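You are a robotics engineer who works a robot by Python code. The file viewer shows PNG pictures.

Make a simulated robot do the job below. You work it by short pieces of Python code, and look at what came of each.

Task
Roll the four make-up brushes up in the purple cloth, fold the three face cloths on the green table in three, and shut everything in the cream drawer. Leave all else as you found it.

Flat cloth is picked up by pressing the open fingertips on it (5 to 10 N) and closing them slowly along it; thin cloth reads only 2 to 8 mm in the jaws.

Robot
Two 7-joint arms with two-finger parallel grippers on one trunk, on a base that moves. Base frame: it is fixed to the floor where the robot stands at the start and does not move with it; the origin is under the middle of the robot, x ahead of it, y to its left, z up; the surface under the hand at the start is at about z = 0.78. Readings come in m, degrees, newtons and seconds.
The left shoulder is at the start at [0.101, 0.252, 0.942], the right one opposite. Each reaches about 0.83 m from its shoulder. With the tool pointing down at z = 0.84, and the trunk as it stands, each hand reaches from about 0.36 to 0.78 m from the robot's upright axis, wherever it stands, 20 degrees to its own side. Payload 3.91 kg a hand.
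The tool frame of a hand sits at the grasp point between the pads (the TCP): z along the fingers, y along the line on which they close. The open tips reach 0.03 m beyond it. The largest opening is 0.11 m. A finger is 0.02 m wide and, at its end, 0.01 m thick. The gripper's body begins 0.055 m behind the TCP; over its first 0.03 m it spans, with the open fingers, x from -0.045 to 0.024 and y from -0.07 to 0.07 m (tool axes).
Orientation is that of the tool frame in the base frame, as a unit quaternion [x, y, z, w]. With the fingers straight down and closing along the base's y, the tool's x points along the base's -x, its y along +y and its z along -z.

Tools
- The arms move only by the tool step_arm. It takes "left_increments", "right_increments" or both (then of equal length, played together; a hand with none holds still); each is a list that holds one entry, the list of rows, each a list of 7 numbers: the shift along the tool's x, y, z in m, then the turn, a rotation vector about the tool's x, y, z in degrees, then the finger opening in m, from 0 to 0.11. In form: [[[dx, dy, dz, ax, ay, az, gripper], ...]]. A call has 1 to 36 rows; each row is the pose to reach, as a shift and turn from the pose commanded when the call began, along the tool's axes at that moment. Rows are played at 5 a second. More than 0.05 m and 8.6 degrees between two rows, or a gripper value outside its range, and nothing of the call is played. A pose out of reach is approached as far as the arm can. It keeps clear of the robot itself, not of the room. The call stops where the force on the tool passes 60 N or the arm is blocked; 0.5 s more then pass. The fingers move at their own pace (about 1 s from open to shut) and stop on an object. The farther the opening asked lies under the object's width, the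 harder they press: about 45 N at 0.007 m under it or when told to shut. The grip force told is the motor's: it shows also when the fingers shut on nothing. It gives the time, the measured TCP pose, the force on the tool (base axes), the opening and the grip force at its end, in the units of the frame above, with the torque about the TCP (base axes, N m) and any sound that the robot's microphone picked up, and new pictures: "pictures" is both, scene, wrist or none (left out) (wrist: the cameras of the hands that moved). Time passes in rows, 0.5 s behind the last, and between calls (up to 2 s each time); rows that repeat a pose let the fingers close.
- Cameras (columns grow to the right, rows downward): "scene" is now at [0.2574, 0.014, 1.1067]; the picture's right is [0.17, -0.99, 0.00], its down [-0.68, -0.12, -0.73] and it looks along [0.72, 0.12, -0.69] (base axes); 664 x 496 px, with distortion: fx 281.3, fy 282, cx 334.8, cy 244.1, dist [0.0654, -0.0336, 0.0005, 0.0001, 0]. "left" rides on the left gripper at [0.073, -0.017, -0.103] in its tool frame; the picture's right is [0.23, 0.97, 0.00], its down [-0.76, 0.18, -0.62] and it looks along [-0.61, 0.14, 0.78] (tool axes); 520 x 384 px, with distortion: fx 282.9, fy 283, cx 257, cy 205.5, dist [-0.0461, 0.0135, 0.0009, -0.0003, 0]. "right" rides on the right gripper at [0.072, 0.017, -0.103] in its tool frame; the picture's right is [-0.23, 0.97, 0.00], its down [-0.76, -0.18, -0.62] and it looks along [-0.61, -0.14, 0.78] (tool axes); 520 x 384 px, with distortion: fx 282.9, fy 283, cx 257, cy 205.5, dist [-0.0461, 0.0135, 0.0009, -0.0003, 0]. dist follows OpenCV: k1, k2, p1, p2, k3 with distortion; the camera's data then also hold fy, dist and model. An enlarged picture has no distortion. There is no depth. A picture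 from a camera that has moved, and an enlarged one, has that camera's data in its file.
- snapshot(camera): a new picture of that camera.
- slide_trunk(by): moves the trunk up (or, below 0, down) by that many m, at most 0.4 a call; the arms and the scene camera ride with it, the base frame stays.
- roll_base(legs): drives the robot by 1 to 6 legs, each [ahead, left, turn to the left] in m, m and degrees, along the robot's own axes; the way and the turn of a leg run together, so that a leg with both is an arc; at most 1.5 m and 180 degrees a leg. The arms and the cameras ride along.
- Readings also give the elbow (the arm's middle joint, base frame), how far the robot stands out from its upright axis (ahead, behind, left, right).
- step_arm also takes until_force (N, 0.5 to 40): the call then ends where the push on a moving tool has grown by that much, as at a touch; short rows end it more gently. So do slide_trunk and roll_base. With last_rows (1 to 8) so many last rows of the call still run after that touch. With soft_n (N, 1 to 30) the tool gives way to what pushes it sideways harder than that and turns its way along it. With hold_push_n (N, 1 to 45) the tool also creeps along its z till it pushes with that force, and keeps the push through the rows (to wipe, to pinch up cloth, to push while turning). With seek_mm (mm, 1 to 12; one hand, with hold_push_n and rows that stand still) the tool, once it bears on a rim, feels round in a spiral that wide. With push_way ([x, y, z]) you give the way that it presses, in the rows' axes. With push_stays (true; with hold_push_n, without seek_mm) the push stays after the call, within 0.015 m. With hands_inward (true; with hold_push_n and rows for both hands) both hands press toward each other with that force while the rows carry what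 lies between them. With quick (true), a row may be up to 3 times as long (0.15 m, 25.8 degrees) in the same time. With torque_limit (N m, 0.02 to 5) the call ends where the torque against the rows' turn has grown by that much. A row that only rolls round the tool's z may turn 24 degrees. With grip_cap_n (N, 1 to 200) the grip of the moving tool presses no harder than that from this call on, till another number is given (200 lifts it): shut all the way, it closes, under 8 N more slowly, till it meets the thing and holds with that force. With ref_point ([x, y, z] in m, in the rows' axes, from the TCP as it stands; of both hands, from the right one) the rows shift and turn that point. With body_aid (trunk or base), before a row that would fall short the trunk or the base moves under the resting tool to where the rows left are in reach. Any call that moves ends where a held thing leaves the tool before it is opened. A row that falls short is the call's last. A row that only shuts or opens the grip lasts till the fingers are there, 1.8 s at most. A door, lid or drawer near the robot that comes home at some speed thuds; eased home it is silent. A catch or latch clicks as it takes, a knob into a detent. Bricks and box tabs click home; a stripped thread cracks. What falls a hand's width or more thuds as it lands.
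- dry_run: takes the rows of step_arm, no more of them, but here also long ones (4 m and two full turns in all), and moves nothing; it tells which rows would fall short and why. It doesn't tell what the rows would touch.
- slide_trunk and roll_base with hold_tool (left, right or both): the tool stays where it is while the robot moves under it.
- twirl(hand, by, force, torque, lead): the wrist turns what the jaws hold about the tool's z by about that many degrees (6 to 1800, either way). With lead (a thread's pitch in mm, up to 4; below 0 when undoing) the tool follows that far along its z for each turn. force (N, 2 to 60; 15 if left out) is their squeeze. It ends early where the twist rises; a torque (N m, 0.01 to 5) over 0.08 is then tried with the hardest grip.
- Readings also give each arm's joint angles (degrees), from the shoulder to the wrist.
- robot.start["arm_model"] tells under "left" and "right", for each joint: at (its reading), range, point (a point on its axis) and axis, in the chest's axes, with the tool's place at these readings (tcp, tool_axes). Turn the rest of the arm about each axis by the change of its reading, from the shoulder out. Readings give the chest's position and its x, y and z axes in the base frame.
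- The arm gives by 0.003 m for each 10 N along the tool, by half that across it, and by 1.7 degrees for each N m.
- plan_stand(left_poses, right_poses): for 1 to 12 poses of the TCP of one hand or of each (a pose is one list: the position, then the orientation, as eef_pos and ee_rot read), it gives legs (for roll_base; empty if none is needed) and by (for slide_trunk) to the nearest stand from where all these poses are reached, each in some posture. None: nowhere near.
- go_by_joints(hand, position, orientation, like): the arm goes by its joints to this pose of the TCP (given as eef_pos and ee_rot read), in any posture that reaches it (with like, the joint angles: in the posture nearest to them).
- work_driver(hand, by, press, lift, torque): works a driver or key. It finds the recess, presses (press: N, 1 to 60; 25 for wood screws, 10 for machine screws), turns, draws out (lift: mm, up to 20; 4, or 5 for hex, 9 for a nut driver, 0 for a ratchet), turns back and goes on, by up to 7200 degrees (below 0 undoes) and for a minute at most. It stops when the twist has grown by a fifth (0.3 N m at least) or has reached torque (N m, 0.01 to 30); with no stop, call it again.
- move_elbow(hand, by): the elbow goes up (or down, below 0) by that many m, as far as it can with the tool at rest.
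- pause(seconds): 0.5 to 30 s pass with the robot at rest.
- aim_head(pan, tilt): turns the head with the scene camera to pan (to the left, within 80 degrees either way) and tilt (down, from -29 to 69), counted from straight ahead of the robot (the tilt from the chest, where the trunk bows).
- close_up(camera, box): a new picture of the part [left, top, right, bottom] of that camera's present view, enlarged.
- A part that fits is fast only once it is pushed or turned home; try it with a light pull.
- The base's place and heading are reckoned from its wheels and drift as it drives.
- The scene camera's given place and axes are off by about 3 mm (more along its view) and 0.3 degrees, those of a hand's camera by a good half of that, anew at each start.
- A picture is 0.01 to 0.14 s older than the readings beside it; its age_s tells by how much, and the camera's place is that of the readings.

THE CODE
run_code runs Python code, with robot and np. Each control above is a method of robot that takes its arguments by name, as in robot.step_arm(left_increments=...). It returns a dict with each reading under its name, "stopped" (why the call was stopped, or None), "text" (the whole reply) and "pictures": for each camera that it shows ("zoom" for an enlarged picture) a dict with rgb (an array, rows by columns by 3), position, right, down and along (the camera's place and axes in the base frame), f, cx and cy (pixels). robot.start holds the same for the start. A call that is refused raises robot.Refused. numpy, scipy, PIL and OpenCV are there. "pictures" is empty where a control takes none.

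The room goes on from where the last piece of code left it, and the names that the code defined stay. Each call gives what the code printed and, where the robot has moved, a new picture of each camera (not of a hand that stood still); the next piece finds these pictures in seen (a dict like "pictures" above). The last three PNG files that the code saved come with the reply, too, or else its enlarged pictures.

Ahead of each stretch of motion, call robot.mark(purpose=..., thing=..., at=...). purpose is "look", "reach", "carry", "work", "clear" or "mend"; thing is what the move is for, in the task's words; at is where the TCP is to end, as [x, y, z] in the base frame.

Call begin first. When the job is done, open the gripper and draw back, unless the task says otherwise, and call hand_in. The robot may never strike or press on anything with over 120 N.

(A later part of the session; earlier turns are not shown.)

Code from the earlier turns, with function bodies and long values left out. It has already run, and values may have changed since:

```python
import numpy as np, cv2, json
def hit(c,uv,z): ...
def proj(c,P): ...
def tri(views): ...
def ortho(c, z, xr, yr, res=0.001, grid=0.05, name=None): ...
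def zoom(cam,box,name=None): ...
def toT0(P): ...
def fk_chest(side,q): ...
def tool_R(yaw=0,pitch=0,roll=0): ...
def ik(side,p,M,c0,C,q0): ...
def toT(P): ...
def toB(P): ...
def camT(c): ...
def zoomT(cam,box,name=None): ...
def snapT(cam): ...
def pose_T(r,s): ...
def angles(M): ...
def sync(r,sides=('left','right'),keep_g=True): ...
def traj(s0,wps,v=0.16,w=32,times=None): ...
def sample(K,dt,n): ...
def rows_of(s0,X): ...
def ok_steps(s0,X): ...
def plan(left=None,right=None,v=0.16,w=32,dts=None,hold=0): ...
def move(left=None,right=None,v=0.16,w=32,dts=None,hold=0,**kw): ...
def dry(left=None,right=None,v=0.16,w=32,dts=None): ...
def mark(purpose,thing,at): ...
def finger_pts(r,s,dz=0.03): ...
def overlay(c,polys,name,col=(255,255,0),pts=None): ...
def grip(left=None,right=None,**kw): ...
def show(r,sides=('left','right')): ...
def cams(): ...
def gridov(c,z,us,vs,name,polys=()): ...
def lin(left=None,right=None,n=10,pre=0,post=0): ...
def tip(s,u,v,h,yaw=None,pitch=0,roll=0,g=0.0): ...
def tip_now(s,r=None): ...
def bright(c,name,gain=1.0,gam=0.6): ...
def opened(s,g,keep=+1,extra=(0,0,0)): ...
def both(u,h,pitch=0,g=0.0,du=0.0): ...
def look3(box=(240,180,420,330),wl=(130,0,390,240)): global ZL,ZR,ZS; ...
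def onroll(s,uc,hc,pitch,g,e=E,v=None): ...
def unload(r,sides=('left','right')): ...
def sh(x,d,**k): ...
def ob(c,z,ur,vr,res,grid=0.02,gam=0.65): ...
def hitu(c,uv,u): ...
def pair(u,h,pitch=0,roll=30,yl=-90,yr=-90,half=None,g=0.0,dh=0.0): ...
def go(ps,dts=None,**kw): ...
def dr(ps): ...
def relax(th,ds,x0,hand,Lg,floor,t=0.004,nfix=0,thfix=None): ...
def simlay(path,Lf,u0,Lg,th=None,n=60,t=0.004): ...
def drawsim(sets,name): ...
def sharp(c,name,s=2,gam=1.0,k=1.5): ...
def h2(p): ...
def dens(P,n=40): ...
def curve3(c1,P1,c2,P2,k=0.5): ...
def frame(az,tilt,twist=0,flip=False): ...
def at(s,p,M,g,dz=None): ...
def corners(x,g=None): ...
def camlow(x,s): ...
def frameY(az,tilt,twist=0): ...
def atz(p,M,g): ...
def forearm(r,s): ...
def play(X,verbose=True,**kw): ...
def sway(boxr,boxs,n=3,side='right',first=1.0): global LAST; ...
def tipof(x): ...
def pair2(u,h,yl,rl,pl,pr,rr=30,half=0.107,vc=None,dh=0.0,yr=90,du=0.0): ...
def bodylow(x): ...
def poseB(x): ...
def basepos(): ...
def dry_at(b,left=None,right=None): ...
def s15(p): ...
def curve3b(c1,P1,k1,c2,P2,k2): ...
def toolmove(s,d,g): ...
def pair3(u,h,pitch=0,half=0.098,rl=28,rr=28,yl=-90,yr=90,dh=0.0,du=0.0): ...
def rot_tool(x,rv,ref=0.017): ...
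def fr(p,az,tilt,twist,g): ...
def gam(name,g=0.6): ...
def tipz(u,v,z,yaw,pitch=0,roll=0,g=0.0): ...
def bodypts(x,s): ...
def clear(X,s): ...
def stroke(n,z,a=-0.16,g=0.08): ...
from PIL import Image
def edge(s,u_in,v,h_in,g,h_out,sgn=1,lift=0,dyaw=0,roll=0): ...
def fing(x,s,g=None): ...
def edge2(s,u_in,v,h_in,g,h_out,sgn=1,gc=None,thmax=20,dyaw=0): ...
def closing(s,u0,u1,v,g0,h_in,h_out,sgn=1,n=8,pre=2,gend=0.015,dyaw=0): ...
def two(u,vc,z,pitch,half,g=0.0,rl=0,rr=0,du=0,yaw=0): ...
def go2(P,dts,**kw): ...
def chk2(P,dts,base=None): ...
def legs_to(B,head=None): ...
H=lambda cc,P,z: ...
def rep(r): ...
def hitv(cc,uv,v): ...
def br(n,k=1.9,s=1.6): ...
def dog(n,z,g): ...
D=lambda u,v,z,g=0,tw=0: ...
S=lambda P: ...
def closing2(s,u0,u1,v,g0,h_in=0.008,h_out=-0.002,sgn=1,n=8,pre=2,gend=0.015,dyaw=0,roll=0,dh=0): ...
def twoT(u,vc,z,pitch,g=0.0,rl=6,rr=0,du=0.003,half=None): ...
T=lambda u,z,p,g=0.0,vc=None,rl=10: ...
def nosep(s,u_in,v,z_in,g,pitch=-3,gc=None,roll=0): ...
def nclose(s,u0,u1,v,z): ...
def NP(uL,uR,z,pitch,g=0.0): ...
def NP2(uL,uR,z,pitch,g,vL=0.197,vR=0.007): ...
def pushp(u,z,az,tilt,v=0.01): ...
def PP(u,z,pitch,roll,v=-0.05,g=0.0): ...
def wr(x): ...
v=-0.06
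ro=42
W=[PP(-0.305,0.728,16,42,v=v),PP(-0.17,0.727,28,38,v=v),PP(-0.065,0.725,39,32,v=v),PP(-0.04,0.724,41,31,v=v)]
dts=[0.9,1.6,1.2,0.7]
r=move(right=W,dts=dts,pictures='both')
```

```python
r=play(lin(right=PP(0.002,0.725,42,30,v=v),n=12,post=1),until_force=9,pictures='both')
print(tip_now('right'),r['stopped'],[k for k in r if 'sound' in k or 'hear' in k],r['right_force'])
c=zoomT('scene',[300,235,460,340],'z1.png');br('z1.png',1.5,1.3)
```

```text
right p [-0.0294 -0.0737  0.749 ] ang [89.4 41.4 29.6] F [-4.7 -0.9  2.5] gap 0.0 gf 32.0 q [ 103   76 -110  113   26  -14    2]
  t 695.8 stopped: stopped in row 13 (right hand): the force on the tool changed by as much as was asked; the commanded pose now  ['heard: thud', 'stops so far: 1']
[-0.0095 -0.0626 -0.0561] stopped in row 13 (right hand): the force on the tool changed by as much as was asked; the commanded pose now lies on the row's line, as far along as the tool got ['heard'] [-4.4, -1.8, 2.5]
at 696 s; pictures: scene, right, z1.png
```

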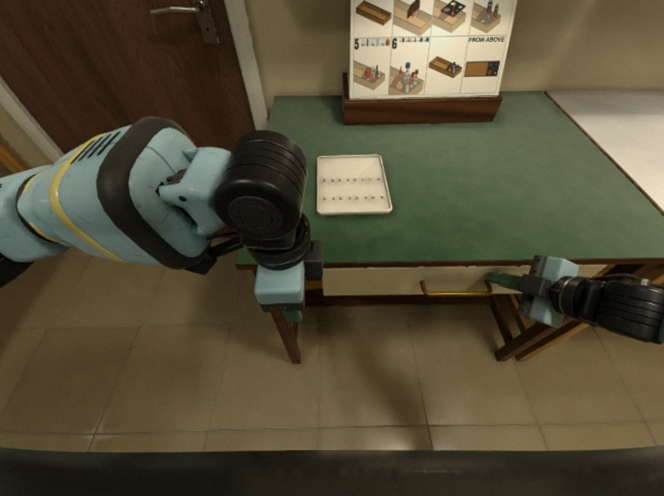

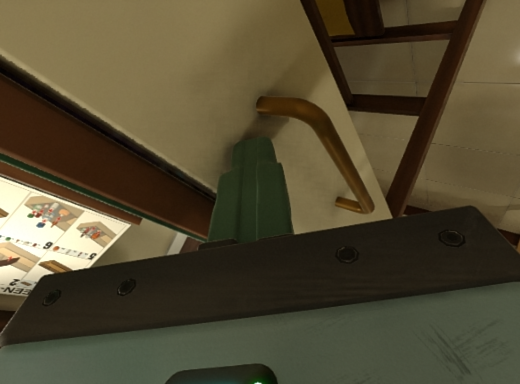

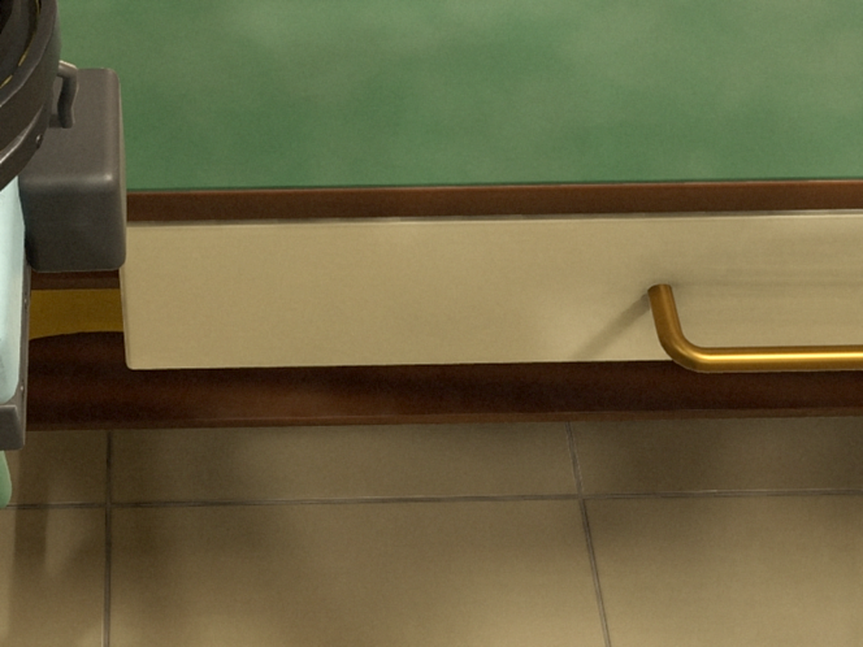

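```python
print(r['heard'])
sync(r,('right',))
W=[PP(-0.05,0.735,40,30,v=v-0.01,g=0.0),PP(-0.10,0.79,25,22,v=v-0.05,g=0.04),PP(-0.13,0.86,10,12,v=v-0.12,g=0.08)]
WL=[tipz(-0.13,0.37,0.865,-90,0,0,0.055),tipz(-0.14,0.43,0.87,-90,0,0,0.07),tipz(-0.15,0.48,0.875,-90,0,0,0.08)]
dry(right=W,left=WL)
mark('clear','cream drawer',W[-1])
r=move(right=W,left=WL,pictures='both')
print(r.get('heard'))
c=snapT('scene');Image.fromarray(c['rgb']).resize((1328,992),Image.LANCZOS).save('s.png')
c1=zoomT('scene',[270,235,630,380],'z1.png');br('z1.png',1.8,2)
```

```text
thud
10 rows; every row is in reach
left p [-0.1513  0.4794  0.9046] ang [-89.7   0.4   0. ] F [-0.1  0.2  0.1] gap 0.0809 gf 0.0 q [109  54 -74 136  89 -99  -7]
right p [-0.1334 -0.1861  0.8933] ang [90.3  9.8 11.9] F [-0.   0.3 -0.2] gap 0.0802 gf 0.0 q [ 131   95 -101  118   96  -76  -69]
  t 698.6 stopped:  ['stops so far: 1']
None
at 699 s; pictures: scene, right, left, s.png, z1.png
```

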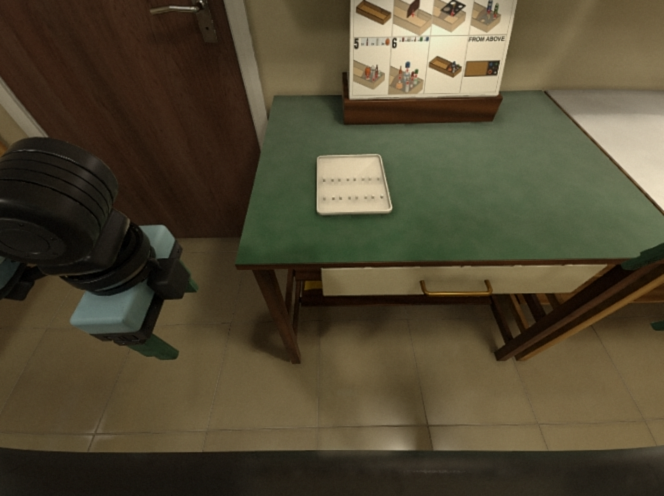

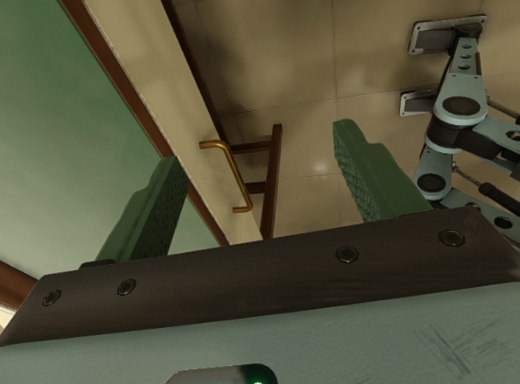

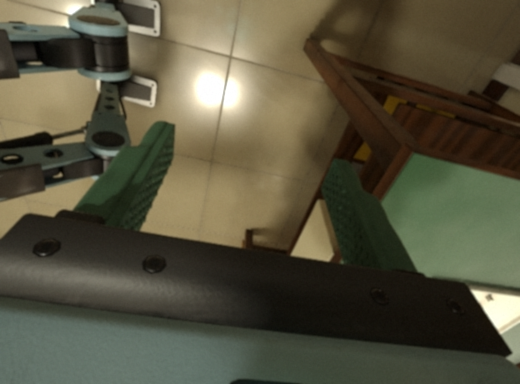

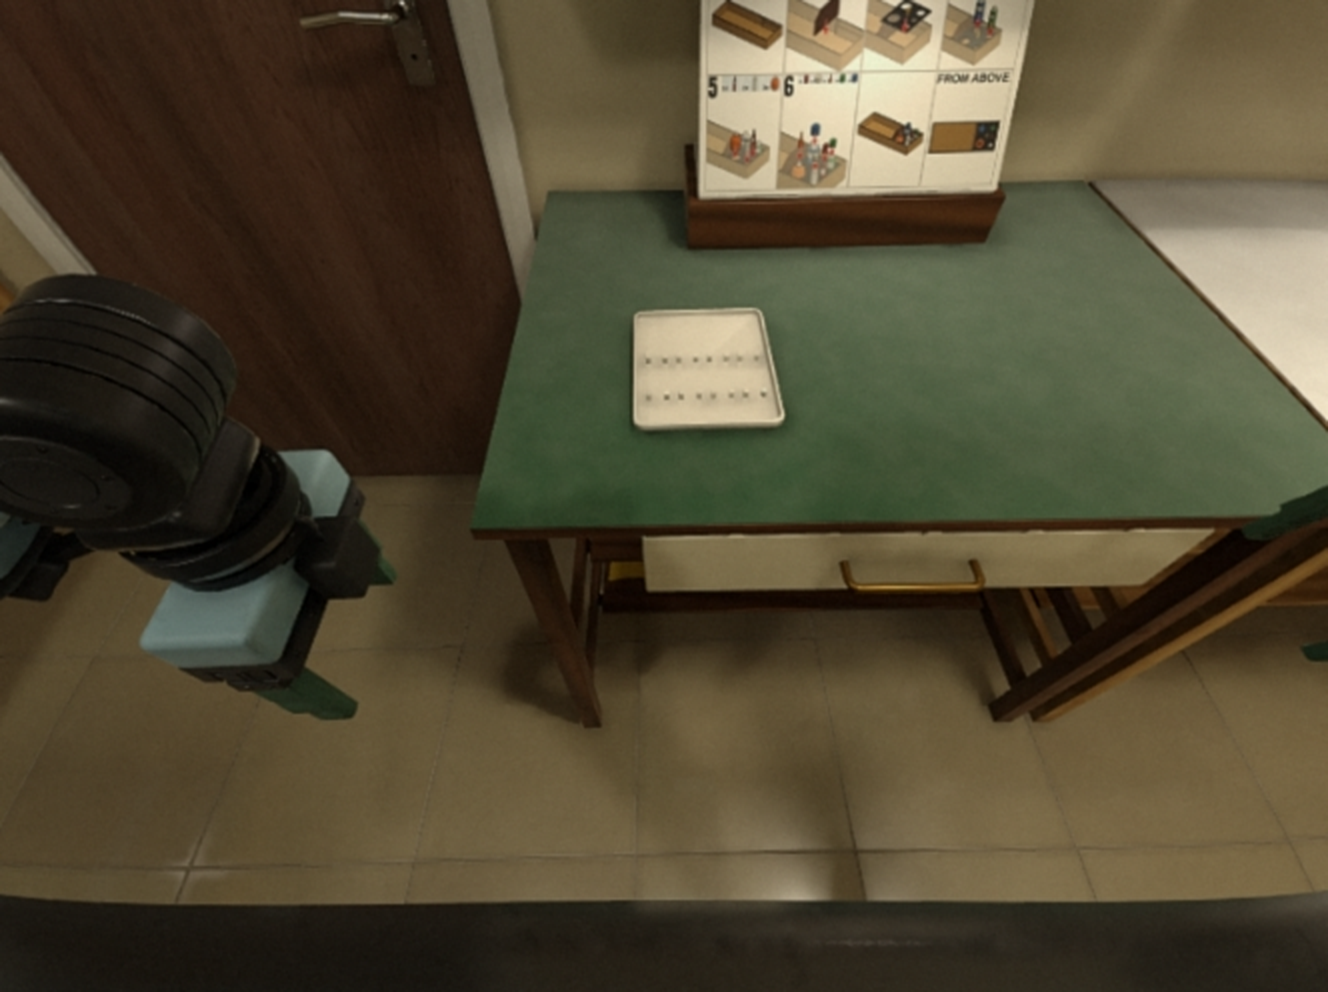

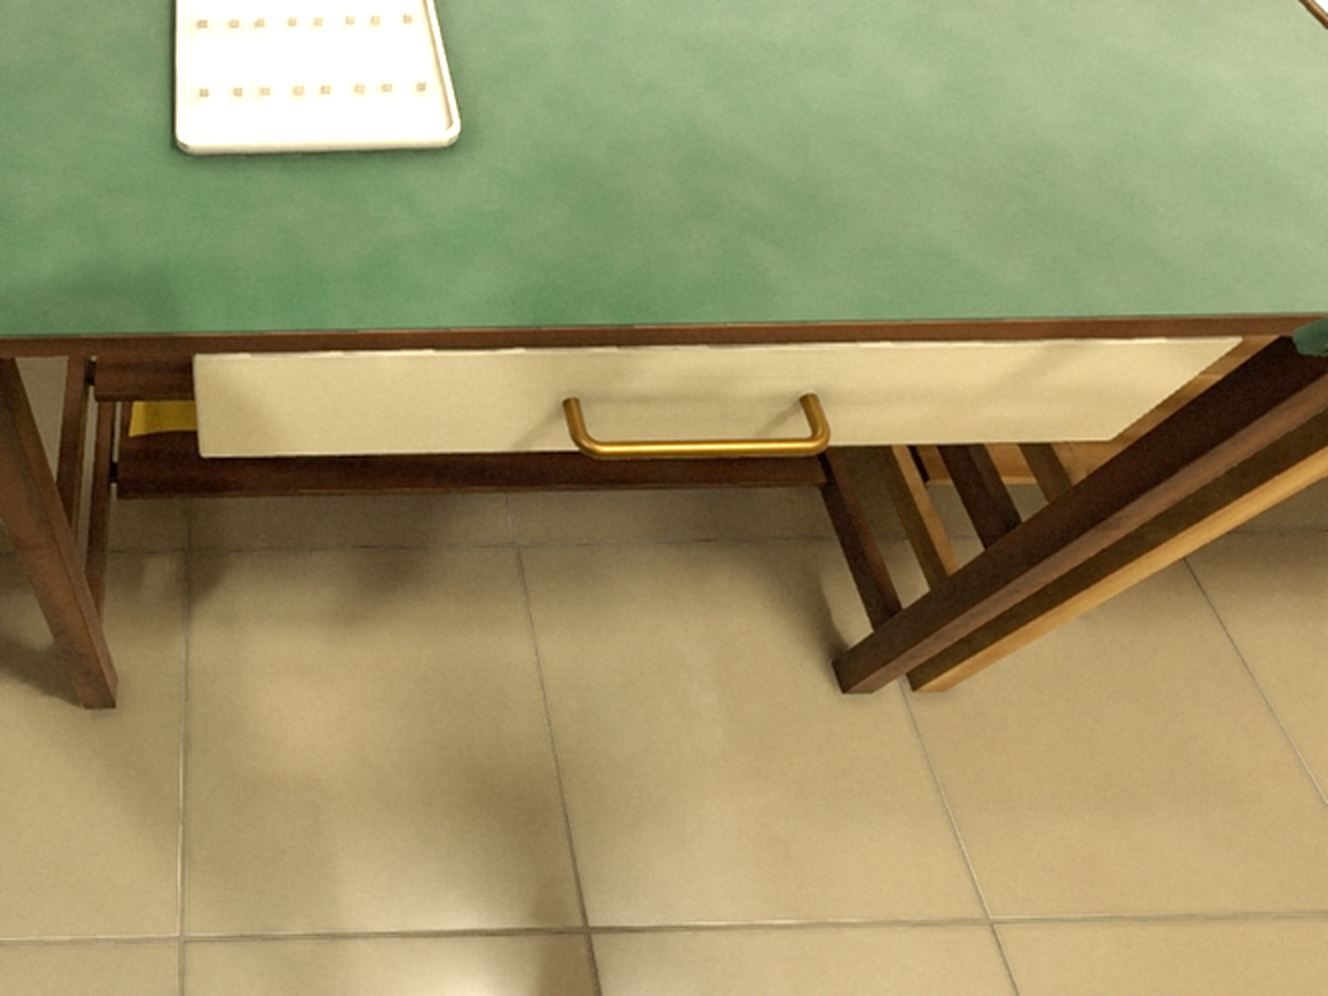

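```python
print('bar',H(c1,np.array([[620,449],[700,448],[790,447]])/2,0.699),'panel top',H(c1,np.array([[250,354],[700,347],[1200,339]])/2,0.755),'table edge',H(c1,np.array([[250,333],[700,325],[1200,317]])/2,0.78))
print('tray',H(c,np.array([[634,427],[785,424],[762,309],[635,313]])/2-0.25,0.79))
```

```text
bar [[-0.029, 0.049, 0.699], [-0.03, 0.003, 0.699], [-0.031, -0.049, 0.699]] panel top [[0.005, 0.261, 0.755], [0.003, 0.013, 0.755], [-0.0, -0.267, 0.755]] table edge [[0.002, 0.262, 0.78], [0.0, 0.022, 0.78], [-0.002, -0.247, 0.78]]
tray [[0.131, 0.302, 0.79], [0.13, 0.131, 0.79], [0.347, 0.13, 0.79], [0.344, 0.302, 0.79]]
at 699 s; pictures: none, as the robot has not moved
```

Request:
hand_in()

```text
Handed in.
```

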